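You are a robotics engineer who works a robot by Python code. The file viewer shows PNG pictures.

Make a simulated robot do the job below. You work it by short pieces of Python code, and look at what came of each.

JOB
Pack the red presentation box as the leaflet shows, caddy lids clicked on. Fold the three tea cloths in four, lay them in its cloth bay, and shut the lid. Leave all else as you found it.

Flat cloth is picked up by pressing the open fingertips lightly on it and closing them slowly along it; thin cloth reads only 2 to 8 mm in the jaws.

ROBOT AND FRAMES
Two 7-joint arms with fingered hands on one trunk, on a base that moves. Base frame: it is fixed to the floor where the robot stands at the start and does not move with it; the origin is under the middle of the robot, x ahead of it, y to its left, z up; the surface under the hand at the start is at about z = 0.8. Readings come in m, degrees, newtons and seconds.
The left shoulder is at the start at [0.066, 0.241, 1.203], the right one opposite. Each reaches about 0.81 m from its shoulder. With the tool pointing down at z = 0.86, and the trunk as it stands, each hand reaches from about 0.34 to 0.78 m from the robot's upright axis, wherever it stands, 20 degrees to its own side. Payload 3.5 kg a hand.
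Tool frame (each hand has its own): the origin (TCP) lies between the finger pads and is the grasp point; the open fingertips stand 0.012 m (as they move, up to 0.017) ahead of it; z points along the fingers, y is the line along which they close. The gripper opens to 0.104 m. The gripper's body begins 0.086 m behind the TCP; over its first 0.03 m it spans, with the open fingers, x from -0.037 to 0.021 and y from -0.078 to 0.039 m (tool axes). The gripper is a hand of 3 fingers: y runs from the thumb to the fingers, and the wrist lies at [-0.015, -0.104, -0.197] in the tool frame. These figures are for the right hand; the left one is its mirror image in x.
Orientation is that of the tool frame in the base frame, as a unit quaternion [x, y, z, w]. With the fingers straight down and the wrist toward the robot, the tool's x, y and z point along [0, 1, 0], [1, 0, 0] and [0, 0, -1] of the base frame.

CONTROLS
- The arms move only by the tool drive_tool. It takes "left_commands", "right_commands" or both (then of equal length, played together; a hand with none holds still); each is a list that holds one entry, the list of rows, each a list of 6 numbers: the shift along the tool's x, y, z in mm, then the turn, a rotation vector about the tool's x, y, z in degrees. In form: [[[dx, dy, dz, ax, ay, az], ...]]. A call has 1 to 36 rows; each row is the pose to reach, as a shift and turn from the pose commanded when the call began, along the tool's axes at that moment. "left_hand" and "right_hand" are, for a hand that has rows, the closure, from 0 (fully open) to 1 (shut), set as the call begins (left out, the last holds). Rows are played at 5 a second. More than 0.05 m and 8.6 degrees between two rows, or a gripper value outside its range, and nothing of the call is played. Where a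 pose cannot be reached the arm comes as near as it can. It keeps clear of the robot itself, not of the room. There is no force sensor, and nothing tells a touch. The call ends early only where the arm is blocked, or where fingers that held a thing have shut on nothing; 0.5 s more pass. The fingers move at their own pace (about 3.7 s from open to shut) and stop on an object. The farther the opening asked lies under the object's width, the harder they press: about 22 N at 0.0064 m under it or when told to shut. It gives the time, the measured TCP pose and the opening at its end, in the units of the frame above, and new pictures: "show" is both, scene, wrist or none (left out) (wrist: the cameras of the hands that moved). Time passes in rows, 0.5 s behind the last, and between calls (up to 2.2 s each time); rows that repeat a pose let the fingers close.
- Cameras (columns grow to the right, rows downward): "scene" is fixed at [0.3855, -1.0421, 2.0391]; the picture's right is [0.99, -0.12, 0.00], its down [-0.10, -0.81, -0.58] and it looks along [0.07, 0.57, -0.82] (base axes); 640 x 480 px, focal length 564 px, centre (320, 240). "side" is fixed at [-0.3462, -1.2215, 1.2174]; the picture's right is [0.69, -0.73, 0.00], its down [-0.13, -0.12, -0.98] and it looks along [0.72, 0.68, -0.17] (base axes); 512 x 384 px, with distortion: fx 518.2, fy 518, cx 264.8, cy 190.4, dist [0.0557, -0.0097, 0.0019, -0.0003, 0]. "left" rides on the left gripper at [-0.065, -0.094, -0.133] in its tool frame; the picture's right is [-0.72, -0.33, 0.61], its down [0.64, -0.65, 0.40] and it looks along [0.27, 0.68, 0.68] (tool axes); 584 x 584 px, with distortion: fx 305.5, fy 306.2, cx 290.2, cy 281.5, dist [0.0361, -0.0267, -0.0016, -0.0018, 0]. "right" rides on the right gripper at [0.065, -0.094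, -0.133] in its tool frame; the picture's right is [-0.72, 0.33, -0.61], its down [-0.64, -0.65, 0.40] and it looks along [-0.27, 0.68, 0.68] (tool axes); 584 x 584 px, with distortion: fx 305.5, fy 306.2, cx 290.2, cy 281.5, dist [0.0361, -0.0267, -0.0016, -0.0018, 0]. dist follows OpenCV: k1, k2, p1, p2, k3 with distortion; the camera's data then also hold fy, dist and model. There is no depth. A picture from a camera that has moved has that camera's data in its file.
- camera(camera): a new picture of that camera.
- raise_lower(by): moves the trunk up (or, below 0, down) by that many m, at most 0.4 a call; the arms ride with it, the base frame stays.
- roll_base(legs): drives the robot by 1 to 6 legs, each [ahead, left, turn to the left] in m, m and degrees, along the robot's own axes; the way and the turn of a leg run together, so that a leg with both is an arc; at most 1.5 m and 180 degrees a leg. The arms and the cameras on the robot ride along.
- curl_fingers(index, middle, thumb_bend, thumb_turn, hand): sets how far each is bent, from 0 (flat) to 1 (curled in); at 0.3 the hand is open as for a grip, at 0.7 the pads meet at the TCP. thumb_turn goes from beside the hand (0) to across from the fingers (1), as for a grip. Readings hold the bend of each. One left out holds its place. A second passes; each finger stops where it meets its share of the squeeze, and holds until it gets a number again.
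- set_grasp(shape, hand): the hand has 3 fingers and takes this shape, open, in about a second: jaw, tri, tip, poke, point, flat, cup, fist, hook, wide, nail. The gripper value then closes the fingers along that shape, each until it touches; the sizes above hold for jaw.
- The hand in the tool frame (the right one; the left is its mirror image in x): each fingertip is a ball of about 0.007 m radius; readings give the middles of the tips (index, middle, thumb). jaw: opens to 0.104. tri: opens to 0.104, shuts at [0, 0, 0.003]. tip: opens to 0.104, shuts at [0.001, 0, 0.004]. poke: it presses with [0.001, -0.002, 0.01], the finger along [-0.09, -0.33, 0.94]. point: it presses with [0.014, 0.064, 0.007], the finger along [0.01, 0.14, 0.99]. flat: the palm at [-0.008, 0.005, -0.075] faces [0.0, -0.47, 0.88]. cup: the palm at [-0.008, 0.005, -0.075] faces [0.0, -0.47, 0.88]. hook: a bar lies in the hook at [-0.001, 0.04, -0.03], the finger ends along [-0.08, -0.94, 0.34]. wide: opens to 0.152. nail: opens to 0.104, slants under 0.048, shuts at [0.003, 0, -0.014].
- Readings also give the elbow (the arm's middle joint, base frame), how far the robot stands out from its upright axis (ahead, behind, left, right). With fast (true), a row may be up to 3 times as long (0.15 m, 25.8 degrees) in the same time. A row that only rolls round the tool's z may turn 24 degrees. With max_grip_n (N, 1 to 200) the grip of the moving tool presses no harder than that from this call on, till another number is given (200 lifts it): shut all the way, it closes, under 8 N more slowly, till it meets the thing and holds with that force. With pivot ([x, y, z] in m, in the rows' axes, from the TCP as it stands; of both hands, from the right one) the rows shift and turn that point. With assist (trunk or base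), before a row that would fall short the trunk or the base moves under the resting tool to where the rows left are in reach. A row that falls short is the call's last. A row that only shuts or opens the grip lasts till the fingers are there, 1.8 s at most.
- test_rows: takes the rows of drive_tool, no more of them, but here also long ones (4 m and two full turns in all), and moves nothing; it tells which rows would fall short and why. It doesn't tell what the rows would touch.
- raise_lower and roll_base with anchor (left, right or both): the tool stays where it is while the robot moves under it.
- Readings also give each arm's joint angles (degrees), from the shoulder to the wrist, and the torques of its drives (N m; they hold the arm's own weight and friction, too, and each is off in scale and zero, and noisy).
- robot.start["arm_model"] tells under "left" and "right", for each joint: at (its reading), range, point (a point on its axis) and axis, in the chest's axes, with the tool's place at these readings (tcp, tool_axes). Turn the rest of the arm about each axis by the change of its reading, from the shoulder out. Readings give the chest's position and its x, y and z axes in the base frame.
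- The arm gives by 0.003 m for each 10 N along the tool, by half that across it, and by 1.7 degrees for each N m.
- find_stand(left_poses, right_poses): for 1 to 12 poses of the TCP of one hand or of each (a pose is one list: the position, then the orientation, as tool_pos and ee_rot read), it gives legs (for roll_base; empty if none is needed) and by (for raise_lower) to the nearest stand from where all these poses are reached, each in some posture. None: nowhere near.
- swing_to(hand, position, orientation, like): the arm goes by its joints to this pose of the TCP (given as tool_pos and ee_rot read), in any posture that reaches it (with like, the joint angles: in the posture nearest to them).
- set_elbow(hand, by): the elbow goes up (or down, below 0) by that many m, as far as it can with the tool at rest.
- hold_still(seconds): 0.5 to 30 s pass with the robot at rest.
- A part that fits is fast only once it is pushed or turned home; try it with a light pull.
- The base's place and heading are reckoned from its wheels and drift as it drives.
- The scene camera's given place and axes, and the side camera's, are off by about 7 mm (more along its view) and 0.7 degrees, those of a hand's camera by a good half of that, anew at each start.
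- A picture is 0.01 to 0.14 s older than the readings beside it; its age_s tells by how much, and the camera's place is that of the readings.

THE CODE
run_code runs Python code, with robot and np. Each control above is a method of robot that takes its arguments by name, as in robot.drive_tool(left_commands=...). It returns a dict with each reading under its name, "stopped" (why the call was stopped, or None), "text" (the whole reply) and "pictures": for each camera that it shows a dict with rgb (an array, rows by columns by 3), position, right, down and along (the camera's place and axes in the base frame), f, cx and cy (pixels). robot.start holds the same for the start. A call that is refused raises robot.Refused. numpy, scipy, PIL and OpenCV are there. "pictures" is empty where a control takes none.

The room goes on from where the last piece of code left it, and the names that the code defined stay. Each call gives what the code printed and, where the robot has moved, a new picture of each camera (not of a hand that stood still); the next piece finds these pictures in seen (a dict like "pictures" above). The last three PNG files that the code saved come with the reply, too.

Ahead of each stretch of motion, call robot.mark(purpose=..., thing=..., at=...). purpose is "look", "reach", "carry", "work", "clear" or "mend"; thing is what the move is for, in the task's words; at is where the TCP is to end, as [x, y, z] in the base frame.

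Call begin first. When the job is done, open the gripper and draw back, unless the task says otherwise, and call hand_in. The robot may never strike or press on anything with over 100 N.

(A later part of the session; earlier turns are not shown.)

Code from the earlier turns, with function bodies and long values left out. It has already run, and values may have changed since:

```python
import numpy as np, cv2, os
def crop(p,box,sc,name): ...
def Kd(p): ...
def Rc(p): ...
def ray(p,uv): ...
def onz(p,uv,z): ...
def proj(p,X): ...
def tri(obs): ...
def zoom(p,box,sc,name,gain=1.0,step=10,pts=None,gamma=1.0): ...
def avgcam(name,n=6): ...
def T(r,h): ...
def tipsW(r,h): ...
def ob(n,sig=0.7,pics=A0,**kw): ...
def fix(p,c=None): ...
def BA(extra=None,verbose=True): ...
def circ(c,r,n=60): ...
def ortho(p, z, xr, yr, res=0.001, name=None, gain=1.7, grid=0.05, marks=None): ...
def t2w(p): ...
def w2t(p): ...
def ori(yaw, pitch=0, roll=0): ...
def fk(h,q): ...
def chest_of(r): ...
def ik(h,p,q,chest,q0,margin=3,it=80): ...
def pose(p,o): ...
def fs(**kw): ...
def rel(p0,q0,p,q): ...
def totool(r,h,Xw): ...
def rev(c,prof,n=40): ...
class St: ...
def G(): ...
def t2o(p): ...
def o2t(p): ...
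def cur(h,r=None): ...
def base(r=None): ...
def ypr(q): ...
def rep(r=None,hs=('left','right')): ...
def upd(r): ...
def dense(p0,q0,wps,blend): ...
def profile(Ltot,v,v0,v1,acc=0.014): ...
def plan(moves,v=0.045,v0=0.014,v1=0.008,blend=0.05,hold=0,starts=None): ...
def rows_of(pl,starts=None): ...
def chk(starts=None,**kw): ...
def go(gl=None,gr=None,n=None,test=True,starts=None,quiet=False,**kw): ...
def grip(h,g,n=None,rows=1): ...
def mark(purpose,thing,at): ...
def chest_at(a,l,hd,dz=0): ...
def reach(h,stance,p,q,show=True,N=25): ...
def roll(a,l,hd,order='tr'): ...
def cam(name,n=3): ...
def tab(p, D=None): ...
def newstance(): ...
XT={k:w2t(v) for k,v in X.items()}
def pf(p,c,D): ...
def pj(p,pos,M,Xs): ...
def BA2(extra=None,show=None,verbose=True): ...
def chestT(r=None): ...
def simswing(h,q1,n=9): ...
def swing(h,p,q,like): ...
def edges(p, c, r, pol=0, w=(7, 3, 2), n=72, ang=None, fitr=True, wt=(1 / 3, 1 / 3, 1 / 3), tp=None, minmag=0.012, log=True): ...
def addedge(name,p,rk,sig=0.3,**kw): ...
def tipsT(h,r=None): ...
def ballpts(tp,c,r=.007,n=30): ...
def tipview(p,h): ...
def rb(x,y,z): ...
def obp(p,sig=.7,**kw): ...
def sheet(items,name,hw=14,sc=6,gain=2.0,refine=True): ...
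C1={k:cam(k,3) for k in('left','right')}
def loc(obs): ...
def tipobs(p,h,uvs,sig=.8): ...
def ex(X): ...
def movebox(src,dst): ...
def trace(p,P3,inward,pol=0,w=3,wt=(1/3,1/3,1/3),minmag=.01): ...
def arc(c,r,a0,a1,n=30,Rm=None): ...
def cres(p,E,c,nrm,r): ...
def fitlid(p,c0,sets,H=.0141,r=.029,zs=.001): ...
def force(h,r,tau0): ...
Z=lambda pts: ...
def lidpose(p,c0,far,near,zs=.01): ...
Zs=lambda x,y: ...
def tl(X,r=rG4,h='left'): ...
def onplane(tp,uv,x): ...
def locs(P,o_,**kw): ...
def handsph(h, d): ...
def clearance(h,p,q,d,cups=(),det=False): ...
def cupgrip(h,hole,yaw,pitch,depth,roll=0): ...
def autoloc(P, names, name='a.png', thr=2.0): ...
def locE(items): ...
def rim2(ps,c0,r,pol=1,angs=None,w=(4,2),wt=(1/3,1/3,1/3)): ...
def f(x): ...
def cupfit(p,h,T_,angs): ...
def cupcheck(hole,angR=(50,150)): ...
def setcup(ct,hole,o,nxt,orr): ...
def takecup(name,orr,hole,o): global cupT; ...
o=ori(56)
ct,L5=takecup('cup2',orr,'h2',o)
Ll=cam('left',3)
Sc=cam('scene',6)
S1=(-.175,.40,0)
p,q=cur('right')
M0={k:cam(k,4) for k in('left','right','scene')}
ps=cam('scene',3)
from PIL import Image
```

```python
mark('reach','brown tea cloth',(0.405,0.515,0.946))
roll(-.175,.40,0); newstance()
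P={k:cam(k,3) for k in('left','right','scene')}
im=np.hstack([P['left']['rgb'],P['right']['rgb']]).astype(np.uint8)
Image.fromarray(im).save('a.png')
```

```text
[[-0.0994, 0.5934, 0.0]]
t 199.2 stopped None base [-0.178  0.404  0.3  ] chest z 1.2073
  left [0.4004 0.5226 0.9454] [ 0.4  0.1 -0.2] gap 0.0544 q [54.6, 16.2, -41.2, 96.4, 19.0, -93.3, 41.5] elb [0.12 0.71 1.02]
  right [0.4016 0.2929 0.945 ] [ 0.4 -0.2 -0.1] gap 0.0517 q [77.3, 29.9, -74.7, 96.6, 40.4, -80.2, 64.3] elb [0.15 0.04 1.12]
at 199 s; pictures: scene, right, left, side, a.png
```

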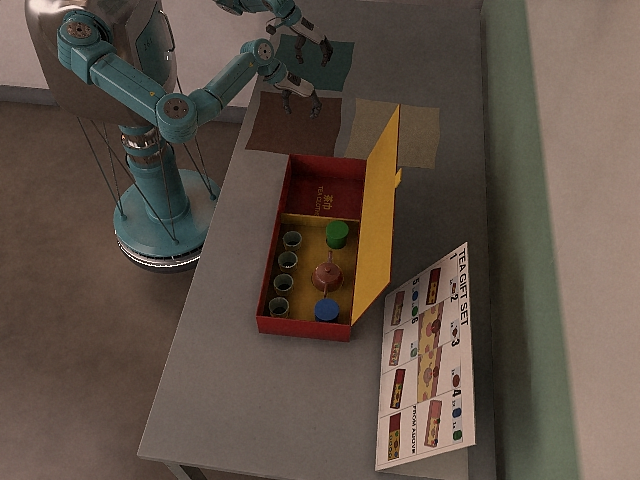

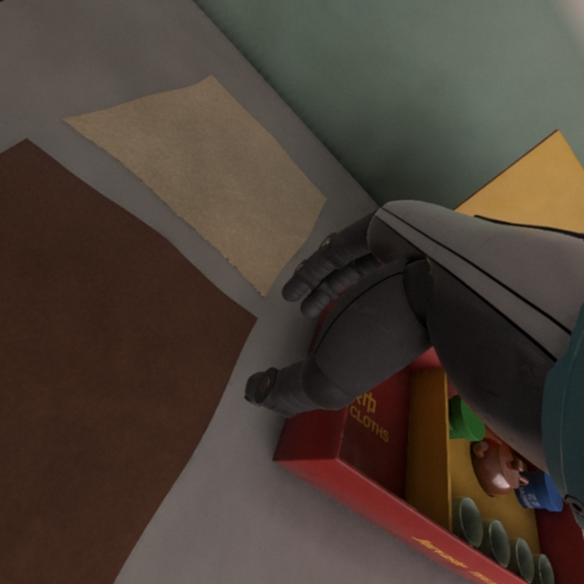

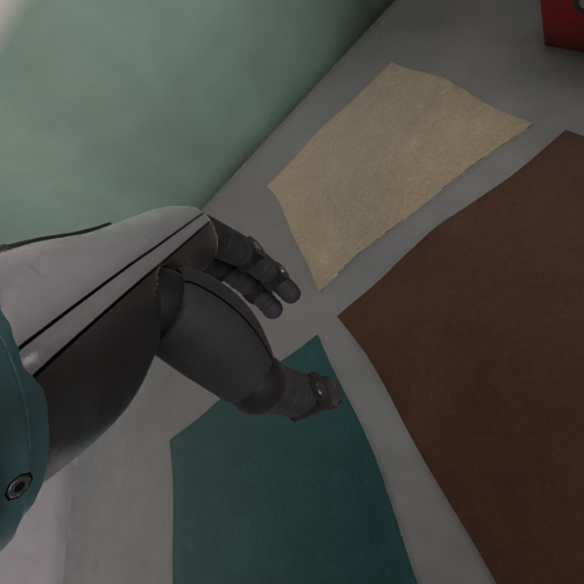

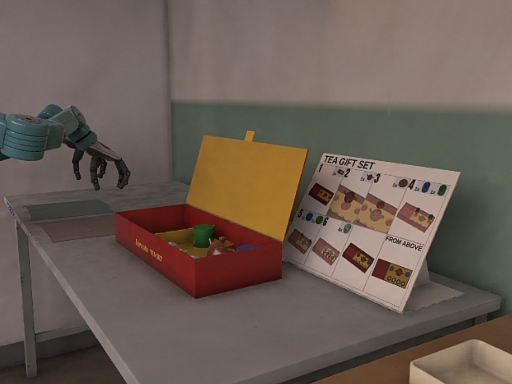

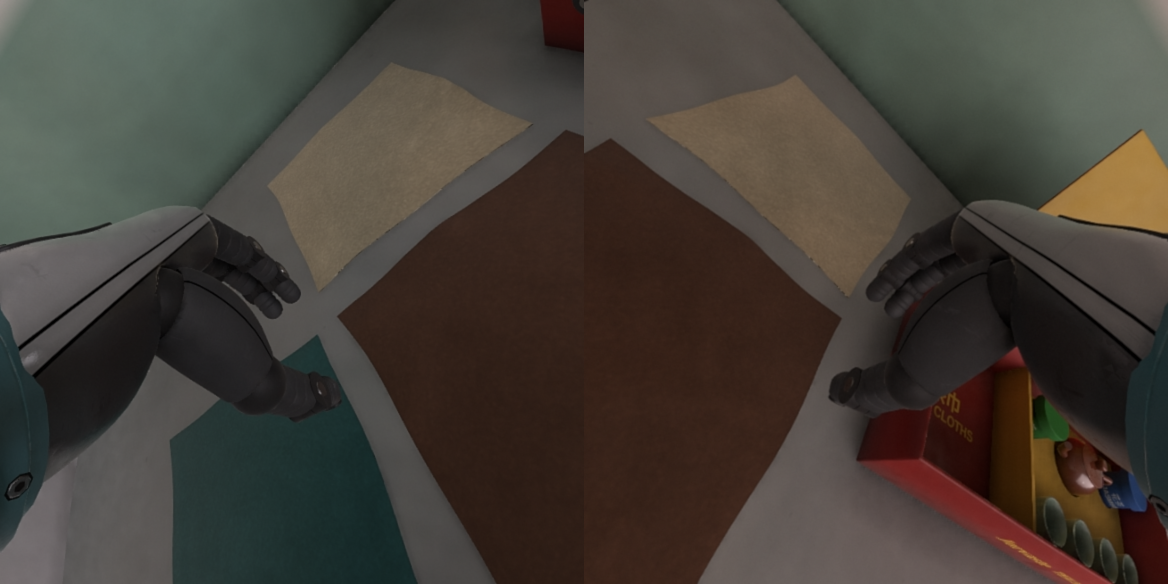

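```python
o_=autoloc(P,dict(left=['br1','br2','te1','te2','be0','be1','be2','be3'],right=['br1','br2','be0','be1','be2','be3','FL','LL']))
print({k:XT[k].round(3) for k in XT})
rep()
i1=ortho(tab(P['left']),.801,(.2,.85),(.2,.9),.001,None,gain=2.2)
i2=ortho(tab(P['right']),.801,(.2,.85),(.2,.9),.001,None,gain=2.2)
Image.fromarray(np.hstack([i1,i2])).save('b.png')
ortho(tab(P['scene']),.801,(.17,.87),(.15,.92),.0007,'c.png',gain=2);
```

```text
using [('l', 'br1'), ('l', 'br2'), ('l', 'te1'), ('l', 'te2'), ('l', 'be0'), ('l', 'be1'), ('l', 'be2'), ('l', 'be3'), ('r', 'br1'), ('r', 'br2'), ('r', 'be0'), ('r', 'be1'), ('r', 'be2'), ('r', 'be3'), ('r', 'FL'), ('r', 'LL')]
D [-1.4  7.2] 1.13 res [ 0.3 -0.7 -0.3 -0.8  0.2 -0.7  0.2  0.1  0.7  0.1  0.3 -0.2 -0.2 -0.
 -1.2 -0.  -0.6 -0.5 -0.3 -0.4 -0.1 -0.1 -0.3 -0.2 -0.3  0.   1.2  0.4
 -0.6  1.   0.1  0.2] base [-0.179  0.406  0.296]
{'BL': array([0.603, 0.189, 0.886]), 'BR': array([ 0.614, -0.327,  0.885]), 'BRb': array([ 0.616, -0.326,  0.8  ]), 'DB': array([ 0.603, -0.006,  0.86 ]), 'FL': array([0.384, 0.185, 0.886]), 'FR': array([ 0.397, -0.332,  0.886]), 'LL': array([0.672, 0.193, 1.095]), 'LR': array([ 0.683, -0.327,  1.096]), 'TL': array([ 0.686, -0.05 ,  1.122]), 'TR': array([ 0.687, -0.085,  1.122]), 'be1': array([0.811, 0.53 , 0.801]), 'be2': array([0.802, 0.26 , 0.801]), 'blid': array([0.699, 0.612, 0.814]), 'br1': array([0.494, 0.537, 0.801]), 'cup1': array([ 0.358, -0.426,  0.842]), 'cup2': array([ 0.266, -0.525,  0.842]), 'cup3': array([ 0.386, -0.567,  0.842]), 'gcad': array([ 0.326, -0.034,  0.864]), 'h2': array([ 0.436, -0.144,  0.821]), 'h3': array([ 0.437, -0.212,  0.821]), 'h4': array([ 0.439, -0.28 ,  0.821]), 'hB': array([ 0.556, -0.284,  0.821]), 'hG': array([ 0.55 , -0.052,  0.821]), 'hP': array([ 0.543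, -0.17 ,  0.821]), 'knob': array([0.836, 0.734, 0.824]), 'pot': array([0.655, 0.736, 0.851]), 'spout': array([0.718, 0.745, 0.85 ]), 'te1': array([0.491, 0.568, 0.802]), 'rt': array([ 0.4  , -0.311,  1.212]), 'ri': array([ 0.51 , -0.275,  1.209]), 'rm': array([ 0.516, -0.291,  1.209]), 'lt': array([0.428, 0.18 , 1.211]), 'li': array([0.543, 0.205, 1.209]), 'lm': array([0.539, 0.221, 1.209]), 'bcad': array([0.313, 0.104, 0.864]), 'be0': array([0.538, 0.542, 0.801]), 'br2': array([0.5  , 0.267, 0.801]), 'cup4': array([0.825, 0.615, 0.842]), 'glid': array([0.709, 0.152, 0.813]), 'plid': array([0.836, 0.734, 0.81 ]), 'te2': array([0.503, 0.838, 0.801]), 'tip6': array([0.852, 0.707, 0.881]), 'tip7': array([0.857, 0.724, 0.88 ]), 'h1': array([ 0.435, -0.075,  0.82 ]), 'cadG': array([ 0.551, -0.052,  0.868]), 'cadB': array([ 0.554, -0.285,  0.867]), 'BLb': array([0.603, 0.189, 0.8  ]), 'FRb': array([ 0.397, -0.332,  0.8  ]), 'be3': array([0.531, 0.274, 0.801])}
t 199.2 stopped None base [-0.179  0.406  0.296] chest z 1.2073
  left [0.3992 0.5238 0.9454] [ 0.4  0.1 -0.2] gap 0.0544 q [54.6, 16.2, -41.2, 96.4, 19.0, -93.3, 41.5] elb [0.11 0.71 1.02]
  right [0.4004 0.2941 0.945 ] [ 0.4 -0.2 -0.1] gap 0.0517 q [77.3, 29.9, -74.7, 96.6, 40.4, -80.2, 64.3] elb [0.15 0.04 1.12]
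at 199 s; pictures: a.png, b.png, c.png
```

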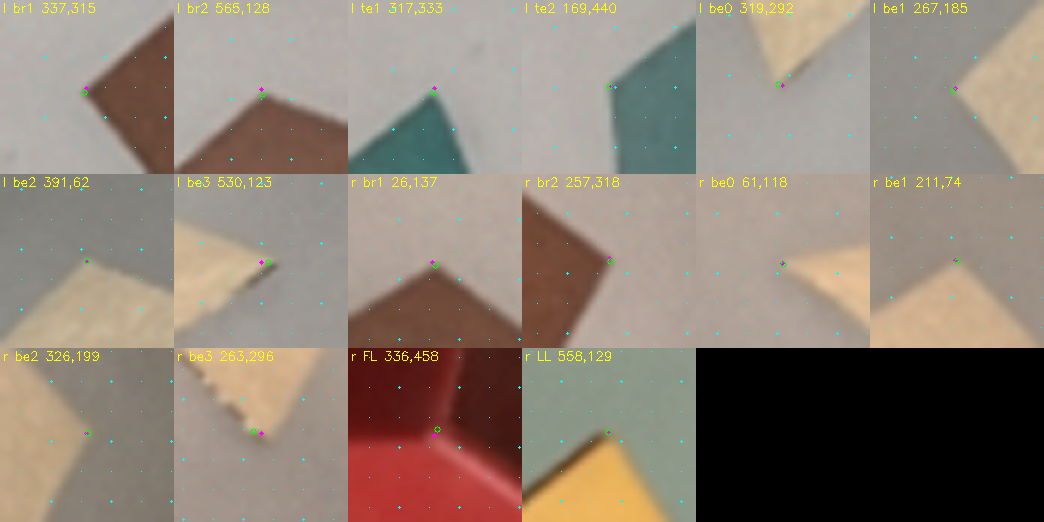

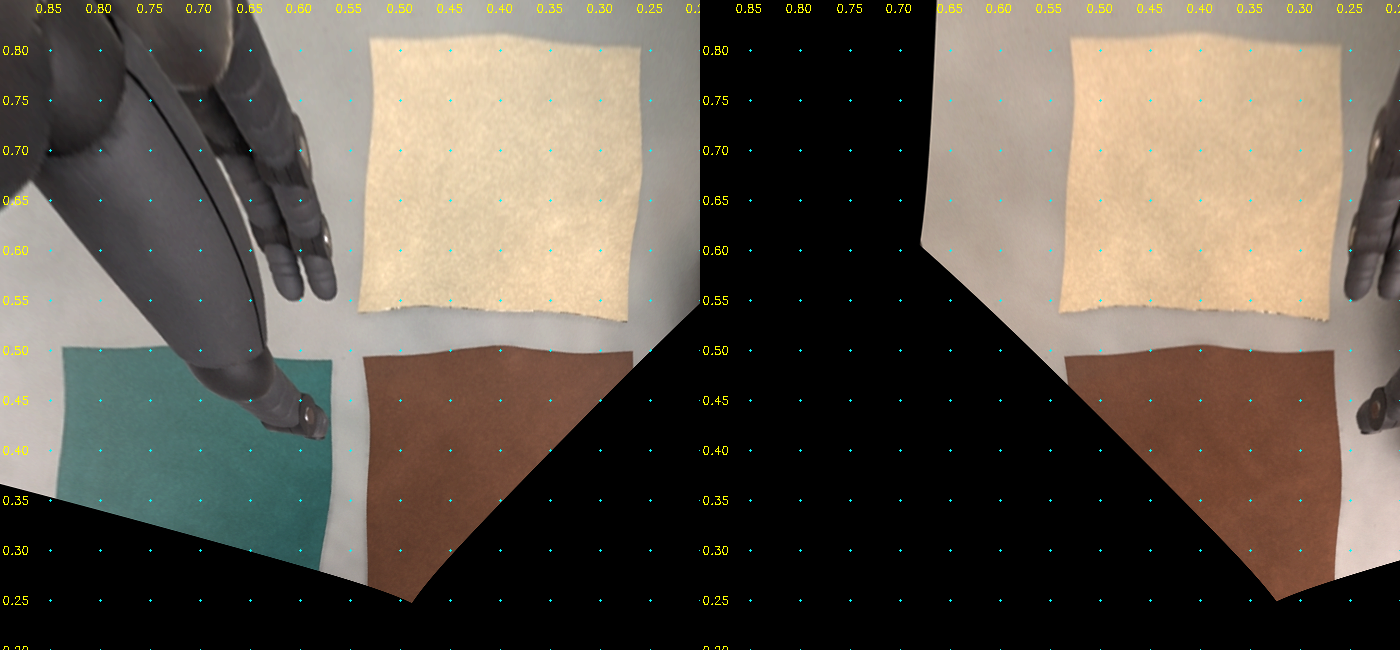

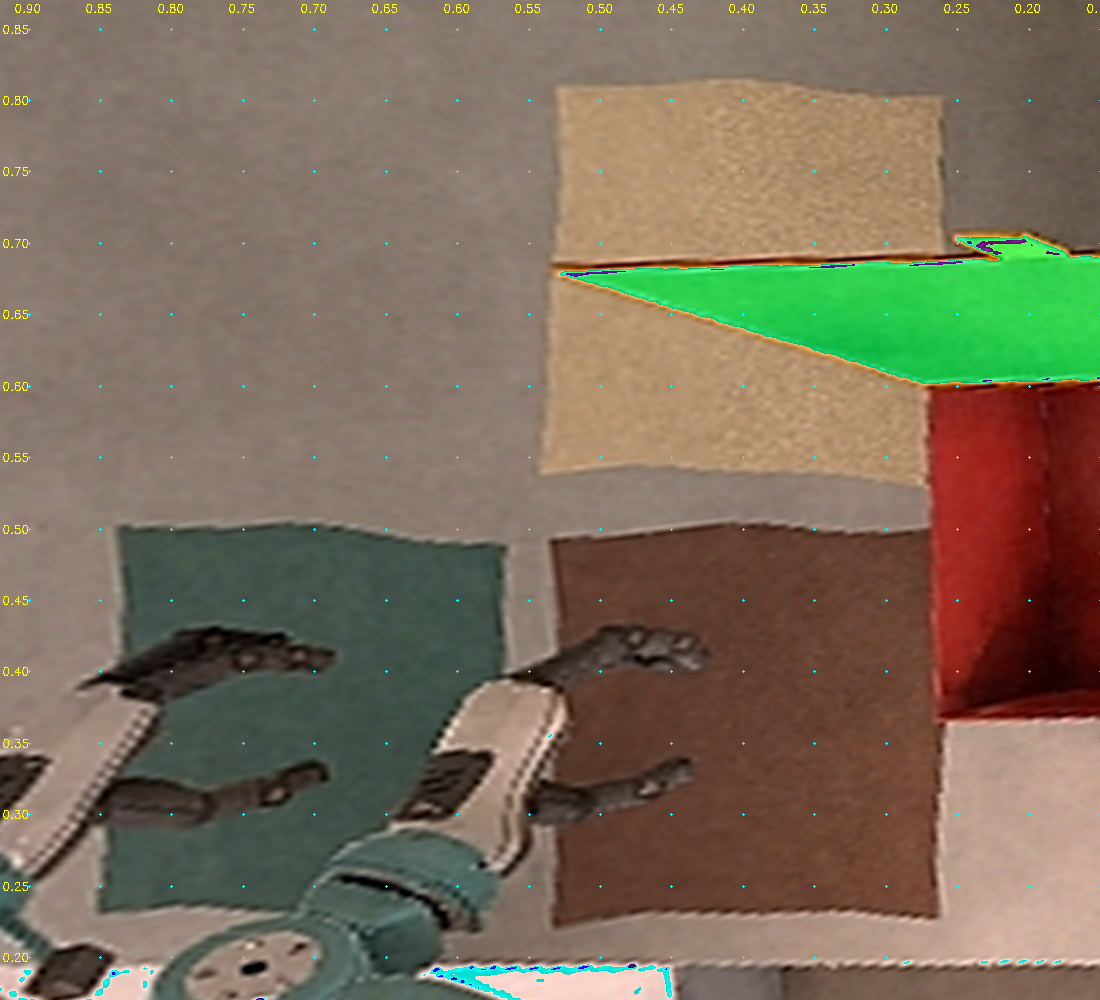

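```python
pl=np.array([.4665,.511,.826]); pr=np.array([.4705,.290,.826])
mark('reach','brown tea cloth',(pl+pr)/2*[1,1,0]+[0,0,.812])
r=go(left=[(pl+[0,0,.035],ori(0)),(pl,ori(0))],right=[(pr+[0,0,.035],ori(0)),(pr,ori(0))],gl=.68,gr=.68,n=7)
for h in('left','right'): print(h,np.round(tipsT(h),4),r[h+'_fingertips'])
tau0={h:np.array(r[h+'_torques']) for h in('left','right')} if 'left_torques' in r else print(r.keys())
P={k:cam(k,2) for k in('left','right')}
i1=zoom(P['left'],(150,170,450,470),2,None,gain=2.2,step=0,pts=[proj(tab(P['left']),t*[1,1,0]+[0,0,.801]) for t in tipsT('left')])
i2=zoom(P['right'],(130,170,430,470),2,None,gain=2.2,step=0,pts=[proj(tab(P['right']),t*[1,1,0]+[0,0,.801]) for t in tipsT('right')])
Image.fromarray(np.hstack([i1,i2])).save('a.png')
```

```text
t 201.6 stopped None base [-0.179  0.406  0.296] chest z 1.2072
  left [0.4663 0.5115 0.826 ] [-0.1 -0.1  0.1] gap 0.0347 q [55.0, 7.2, -44.3, 62.3, 14.2, -65.6, 36.9] elb [0.12 0.67 1.02]
  right [0.4706 0.2895 0.8255] [-0.2  0.2  0. ] gap 0.0325 q [70.5, 18.3, -78.3, 63.5, 35.5, -57.2, 56.4] elb [0.15 0.1  1.08]
left [[0.4896 0.5051 0.8221]
 [0.491  0.5229 0.822 ]
 [0.4417 0.5112 0.8231]] [[-0.0063, 0.0233, 0.0039], [0.0115, 0.0246, 0.004], [-0.0003, -0.0246, 0.0029]]
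right [[0.4937 0.2955 0.8212]
 [0.4937 0.2788 0.8221]
 [0.4453 0.29   0.8222]] [[0.0061, 0.0231, 0.0044], [-0.0106, 0.0231, 0.0035], [0.0004, -0.0253, 0.0032]]
dict_keys(['stopped', 'text', 't', 'left_tool_pos', 'left_ee_rot', 'left_finger_gap', 'left_shape', 'left_bend', 'left_fingertips', 'left_joint angles', 'left_joint torques', 'left_elbow', 'right_tool_pos', 'right_ee_rot', 'right_finger_gap', 'right_shape', 'right_bend', 'right_fingertips', 'right_joint angles', 'right_joint torques', 'right_elbow', "left joints allow a turn about the tool's z of", "right joints allow a turn about the tool's z of", 'trunk travel left (down, up)', 'robot x, y, heading', 'stands out', 'chest position', 'chest axes', 'pictures'])
at 202 s; pictures: scene, right, left, side, a.png
```

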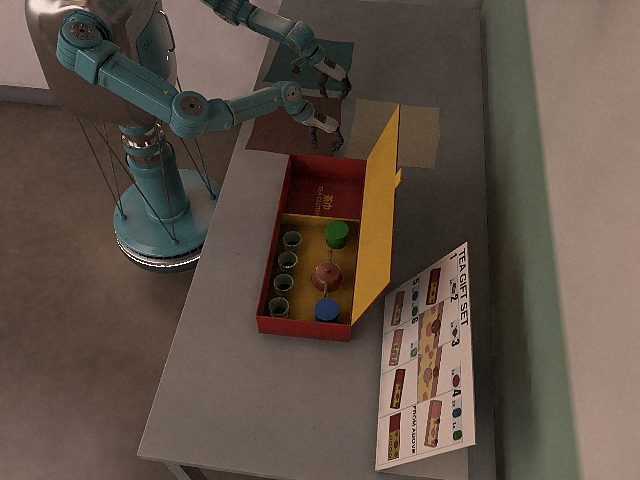

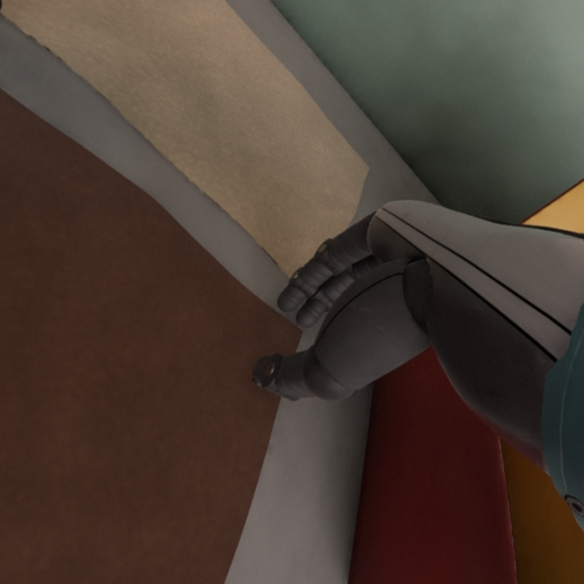

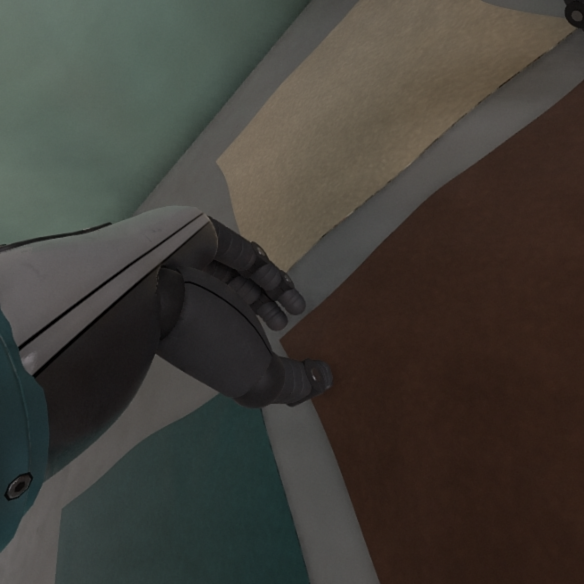

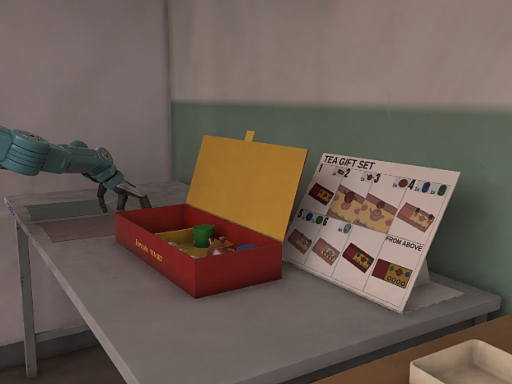

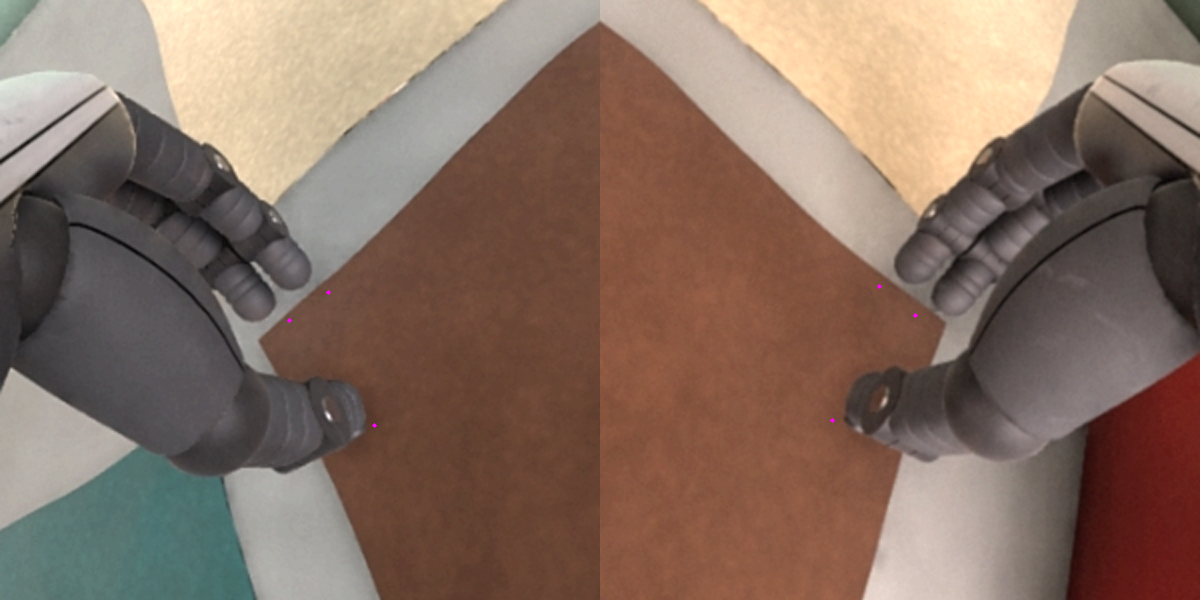

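```python
tau0={h:np.array(r[h+'_joint torques']) for h in('left','right')}
pl[2]=pr[2]=.8105
r=go(left=[(pl,ori(0))],right=[(pr,ori(0))],v0=.008,v1=.004)
for h in('left','right'): print(h,np.round(tipsT(h),4).tolist(),force(h,r,tau0[h]).round(1))
S={'left':(pl.copy(),ori(0)),'right':(pr.copy(),ori(0))}
def look2(name='a.png',box=(150,170,450,470),sc=2,gain=2.2):
    global P
    P={k:cam(k,2) for k in('left','right')}
    x0,y0,x1,y1=box
    i1=zoom(P['left'],box,sc,None,gain=gain,step=0); i2=zoom(P['right'],(584-x1,y0,584-x0,y1),sc,None,gain=gain,step=0)
    Image.fromarray(np.hstack([i1,i2])).save(name)
look2()
```

```text
t 202.7 stopped None base [-0.179  0.406  0.296] chest z 1.2074
  left [0.4666 0.5105 0.8121] [-0.1  0.1  0.1] gap 0.0347 q [54.5, 6.4, -44.6, 59.7, 13.4, -63.0, 37.1] elb [0.12 0.66 1.01]
  right [0.4701 0.2896 0.813 ] [-0.1  0.2  0. ] gap 0.0323 q [69.3, 17.5, -78.4, 61.5, 34.5, -55.4, 56.4] elb [0.15 0.11 1.07]
left [[0.4899, 0.5042, 0.8082], [0.4912, 0.522, 0.8081], [0.442, 0.5103, 0.8092]] [ 0.6 -0.6  2.5]
right [[0.4932, 0.2956, 0.8087], [0.4929, 0.2785, 0.8094], [0.4448, 0.29, 0.8097]] [2.3 0.6 1.6]
at 203 s; pictures: scene, right, left, side, a.png
```

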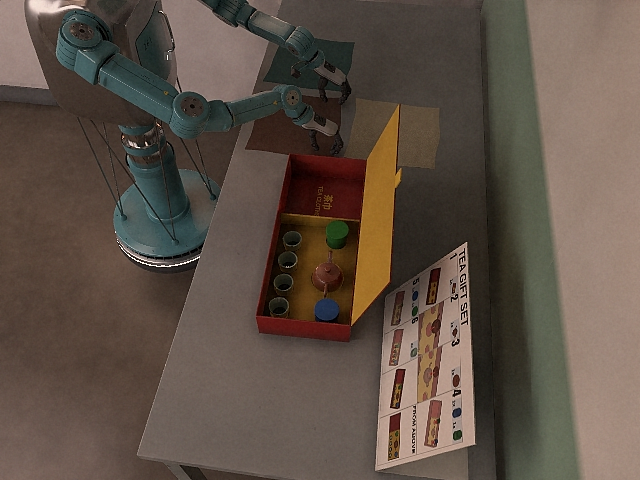

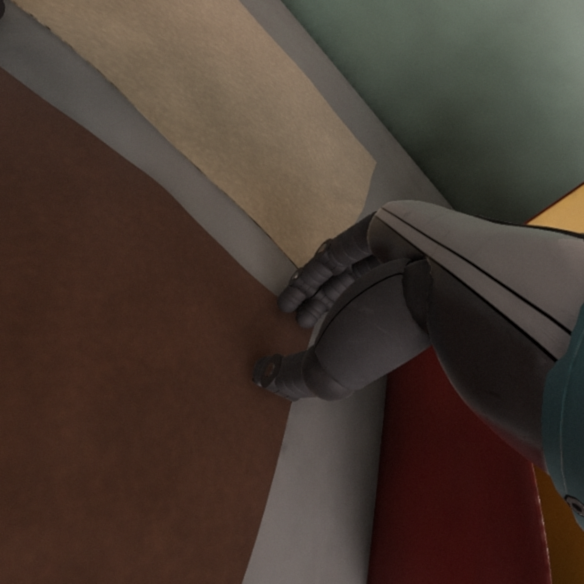

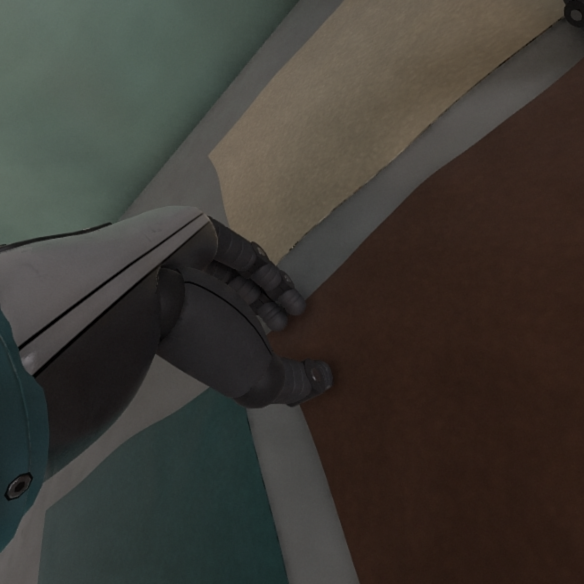

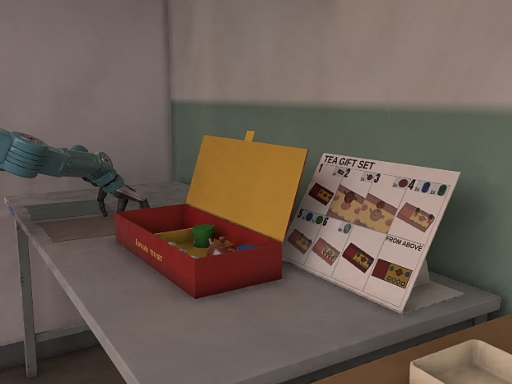

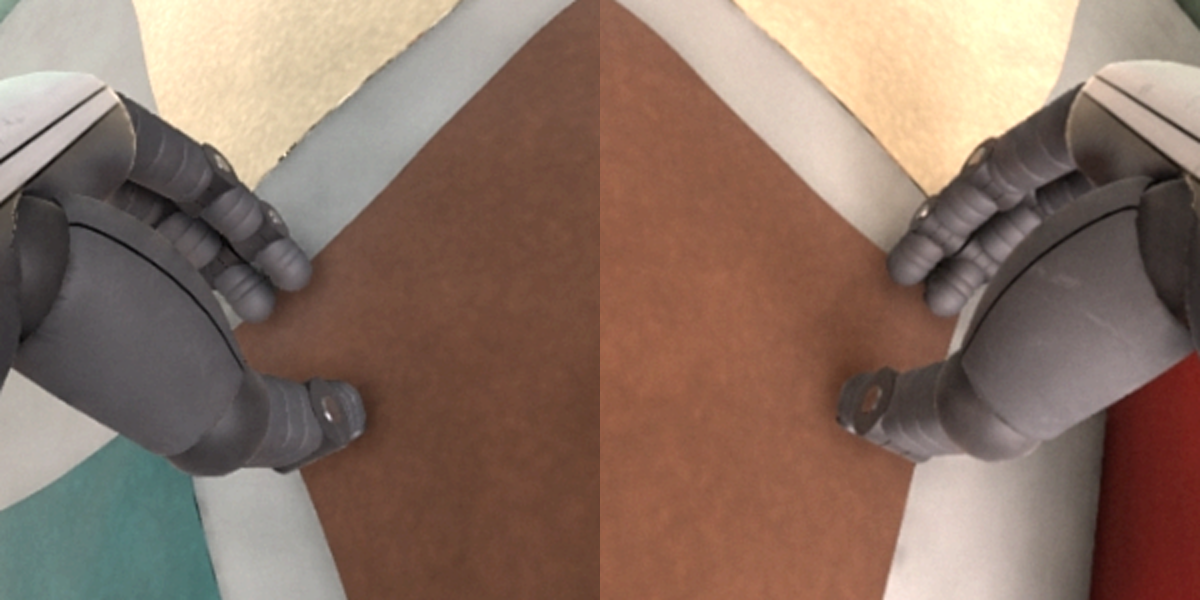

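```python
mark('work','brown tea cloth',(pl+pr)/2)
def grip2(gl=None,gr=None,n=None,rows=1):
    k={}
    if gl is not None: k['left_commands']=[[[0]*6]*rows]; k['left_hand']=float(gl)
    if gr is not None: k['right_commands']=[[[0]*6]*rows]; k['right_hand']=float(gr)
    if n is not None:k['max_grip_n']=n
    r=upd(robot.drive_tool(**k)); hs=[h for h in('left','right') if h+'_commands' in k]; rep(r,hs)
    for h in hs: print('  tips',r[h+'_fingertips'],r[h+'_bend'])
    if r['stopped']: print(r['text'])
    return r
r=grip2(1,1,7)
look2()
```

```text
t 205.4 stopped None base [-0.179  0.406  0.296] chest z 1.2073
  left [0.4663 0.51   0.813 ] [-0.1  0.   0. ] gap 0.0 q [54.5, 6.4, -44.6, 59.7, 13.5, -63.1, 37.1] elb [0.12 0.66 1.01]
  right [0.4697 0.2907 0.8137] [-0.1  0.1  0.1] gap 0.0 q [69.4, 17.4, -78.4, 61.6, 34.6, -55.5, 56.4] elb [0.15 0.11 1.07]
  tips [[-0.0049, 0.0058, 0.004], [0.0111, 0.0031, 0.0053], [0.0, -0.0089, 0.004]] [0.7, 0.71, 0.7, 1.0]
  tips [[0.0057, 0.0048, 0.0052], [-0.0118, 0.0053, 0.0049], [0.0001, -0.0094, 0.0044]] [0.69, 0.7, 0.7, 1.0]
at 205 s; pictures: scene, right, left, side, a.png
```

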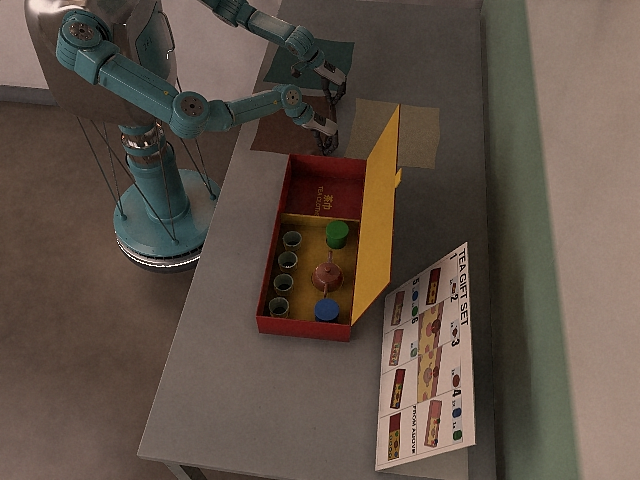

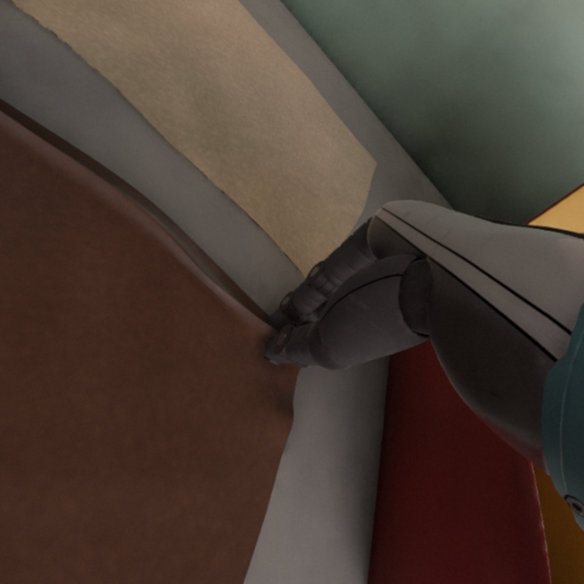

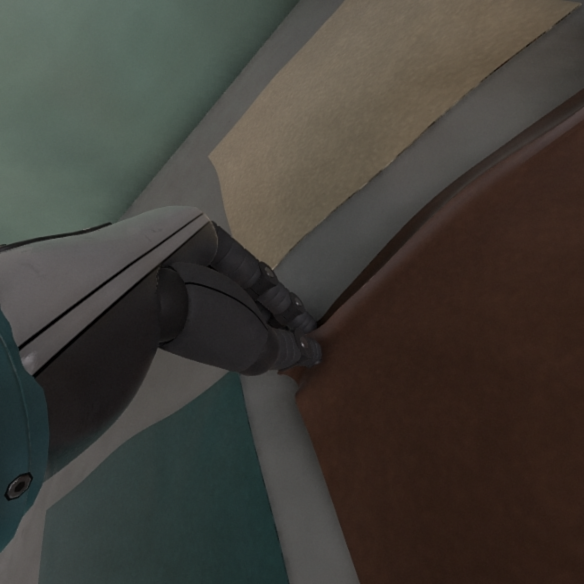

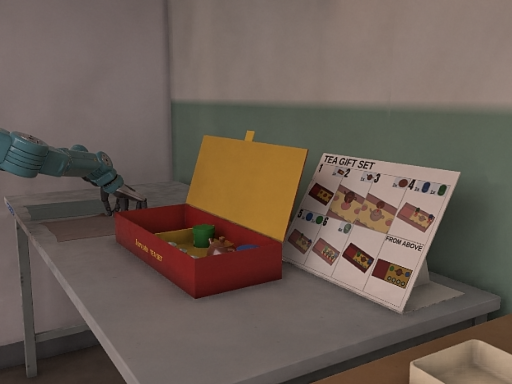

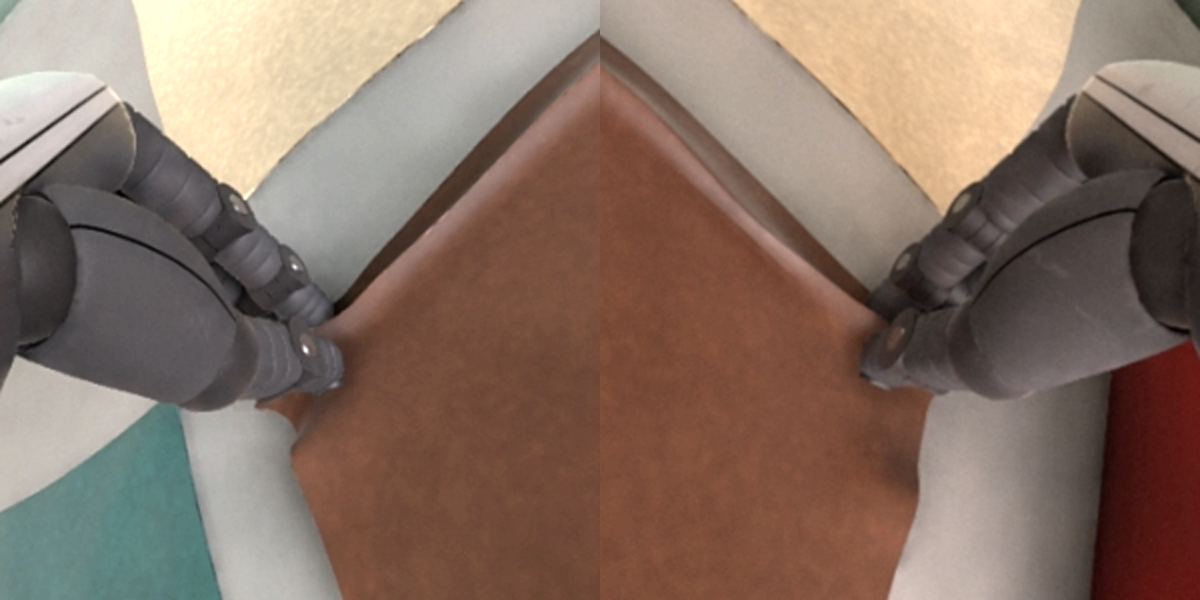

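```python
def top(a=(.17,.62),l=(.17,.65),name='a.png',z=.801,res=.0005,n=6,gain=2.0):
    p=cam('scene',n); ortho(tab(p),z,a,l,res,name,gain=float(gain)); return p
ps=top()
pd=cam('side',4); zoom(pd,(0,150,200,270),6,'b.png',gain=1.8);
print(r['text'])
```

```text
t: 205.4
left_tool_pos: [0.5731, 0.3913, 0.813]
left_ee_rot: [0.787, 0.616, 0.0, 0.0]
left_finger_gap: 0.0
left_shape: jaw
left_bend: [0.7, 0.71, 0.7, 1.0]
left_fingertips: [[-0.0049, 0.0058, 0.004], [0.0111, 0.0031, 0.0053], [0.0, -0.0089, 0.004]]
left_joint angles: [54.5, 6.4, -44.6, 59.7, 13.5, -63.1, 37.1]
left_joint torques: [14.4, -1.55, 2.52, 3.01, -0.39, 0.04, -0.13]
left_elbow: [0.272, 0.622, 1.015]
right_tool_pos: [0.5241, 0.1775, 0.8137]
right_ee_rot: [0.787, 0.616, 0.001, 0.0]
right_finger_gap: 0.0
right_shape: jaw
right_bend: [0.69, 0.7, 0.7, 1.0]
right_fingertips: [[0.0057, 0.0048, 0.0052], [-0.0118, 0.0053, 0.0049], [0.0001, -0.0094, 0.0044]]
right_joint angles: [69.4, 17.4, -78.4, 61.6, 34.6, -55.5, 56.4]
right_joint torques: [10.81, 0.26, 3.59, -0.03, -0.26, -0.13, -0.17]
right_elbow: [0.171, 0.073, 1.071]
left joints allow a turn about the tool's z of: [60.0, -50.0]
right joints allow a turn about the tool's z of: [50.0, -50.0]
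trunk travel left (down, up): [-0.301, 0.453]
robot x, y, heading: [-0.0786, 0.444, -13.5]
stands out: [0.7, 0.24, 0.33, 0.38]
chest position: [-0.036, 0.4344, 1.2073]
chest axes: [[0.9654, -0.2286, -0.1255], [0.2304, 0.9731, -0.0001], [0.1221, -0.0288, 0.9921]]
at 205 s; pictures: a.png, b.png
```

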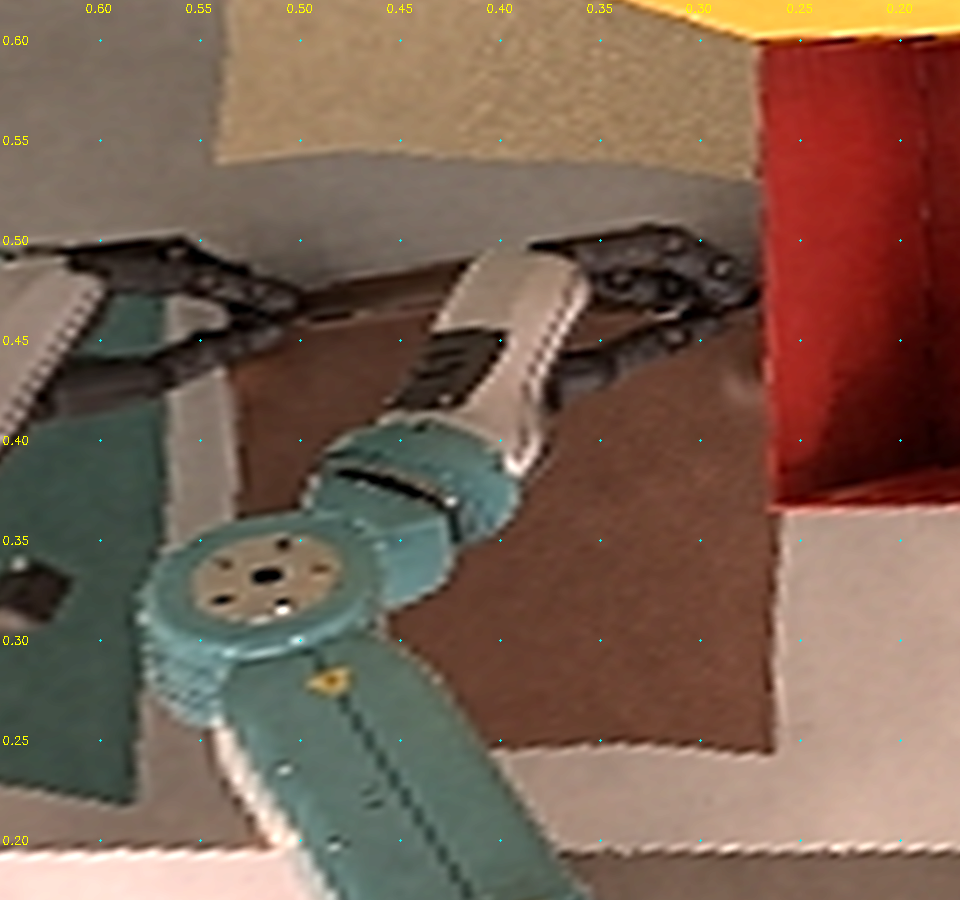

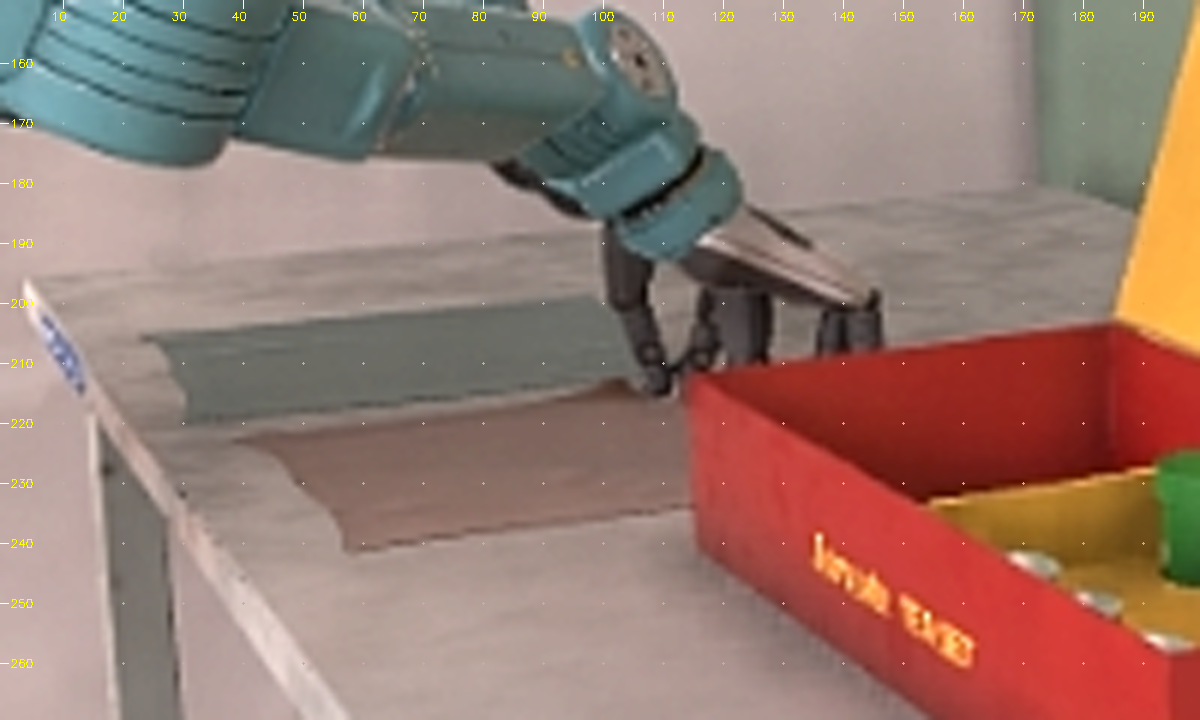

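```python
mark('work','brown tea cloth',(.275,.40,.825))
def both(ws,ll,lr,da=0):  # ws: (a,z,pitch)
    return dict(left=[(np.array([a-da/2,ll,z]),ori(0,p)) for a,z,p in ws],right=[(np.array([a+da/2,lr,z]),ori(0,p)) for a,z,p in ws])
r=go(**both([(.462,.835,0),(.43,.875,3),(.37,.897,10)],.510,.290,.004),starts=S,v=.025,v0=.008,blend=.03)
look2(box=(100,120,584,584),sc=1.4)
pd=cam('side',4); zoom(pd,(0,150,200,270),6,'b.png',gain=1.8);
```

```text
t 207.4 stopped None base [-0.179  0.406  0.296] chest z 1.2068
  left [0.3674 0.5096 0.8968] [ 0.2 10.3 -0.1] gap 0.0 q [41.8, 19.2, -46.2, 107.3, 3.8, -84.5, 48.6] elb [0.06 0.73 0.98]
  right [0.3711 0.2893 0.8983] [ 0.  10.1  0.1] gap 0.0 q [67.3, 35.0, -78.4, 108.6, 19.8, -77.5, 75.8] elb [0.12 0.02 1.08]
at 208 s; pictures: scene, right, left, side, a.png, b.png
```

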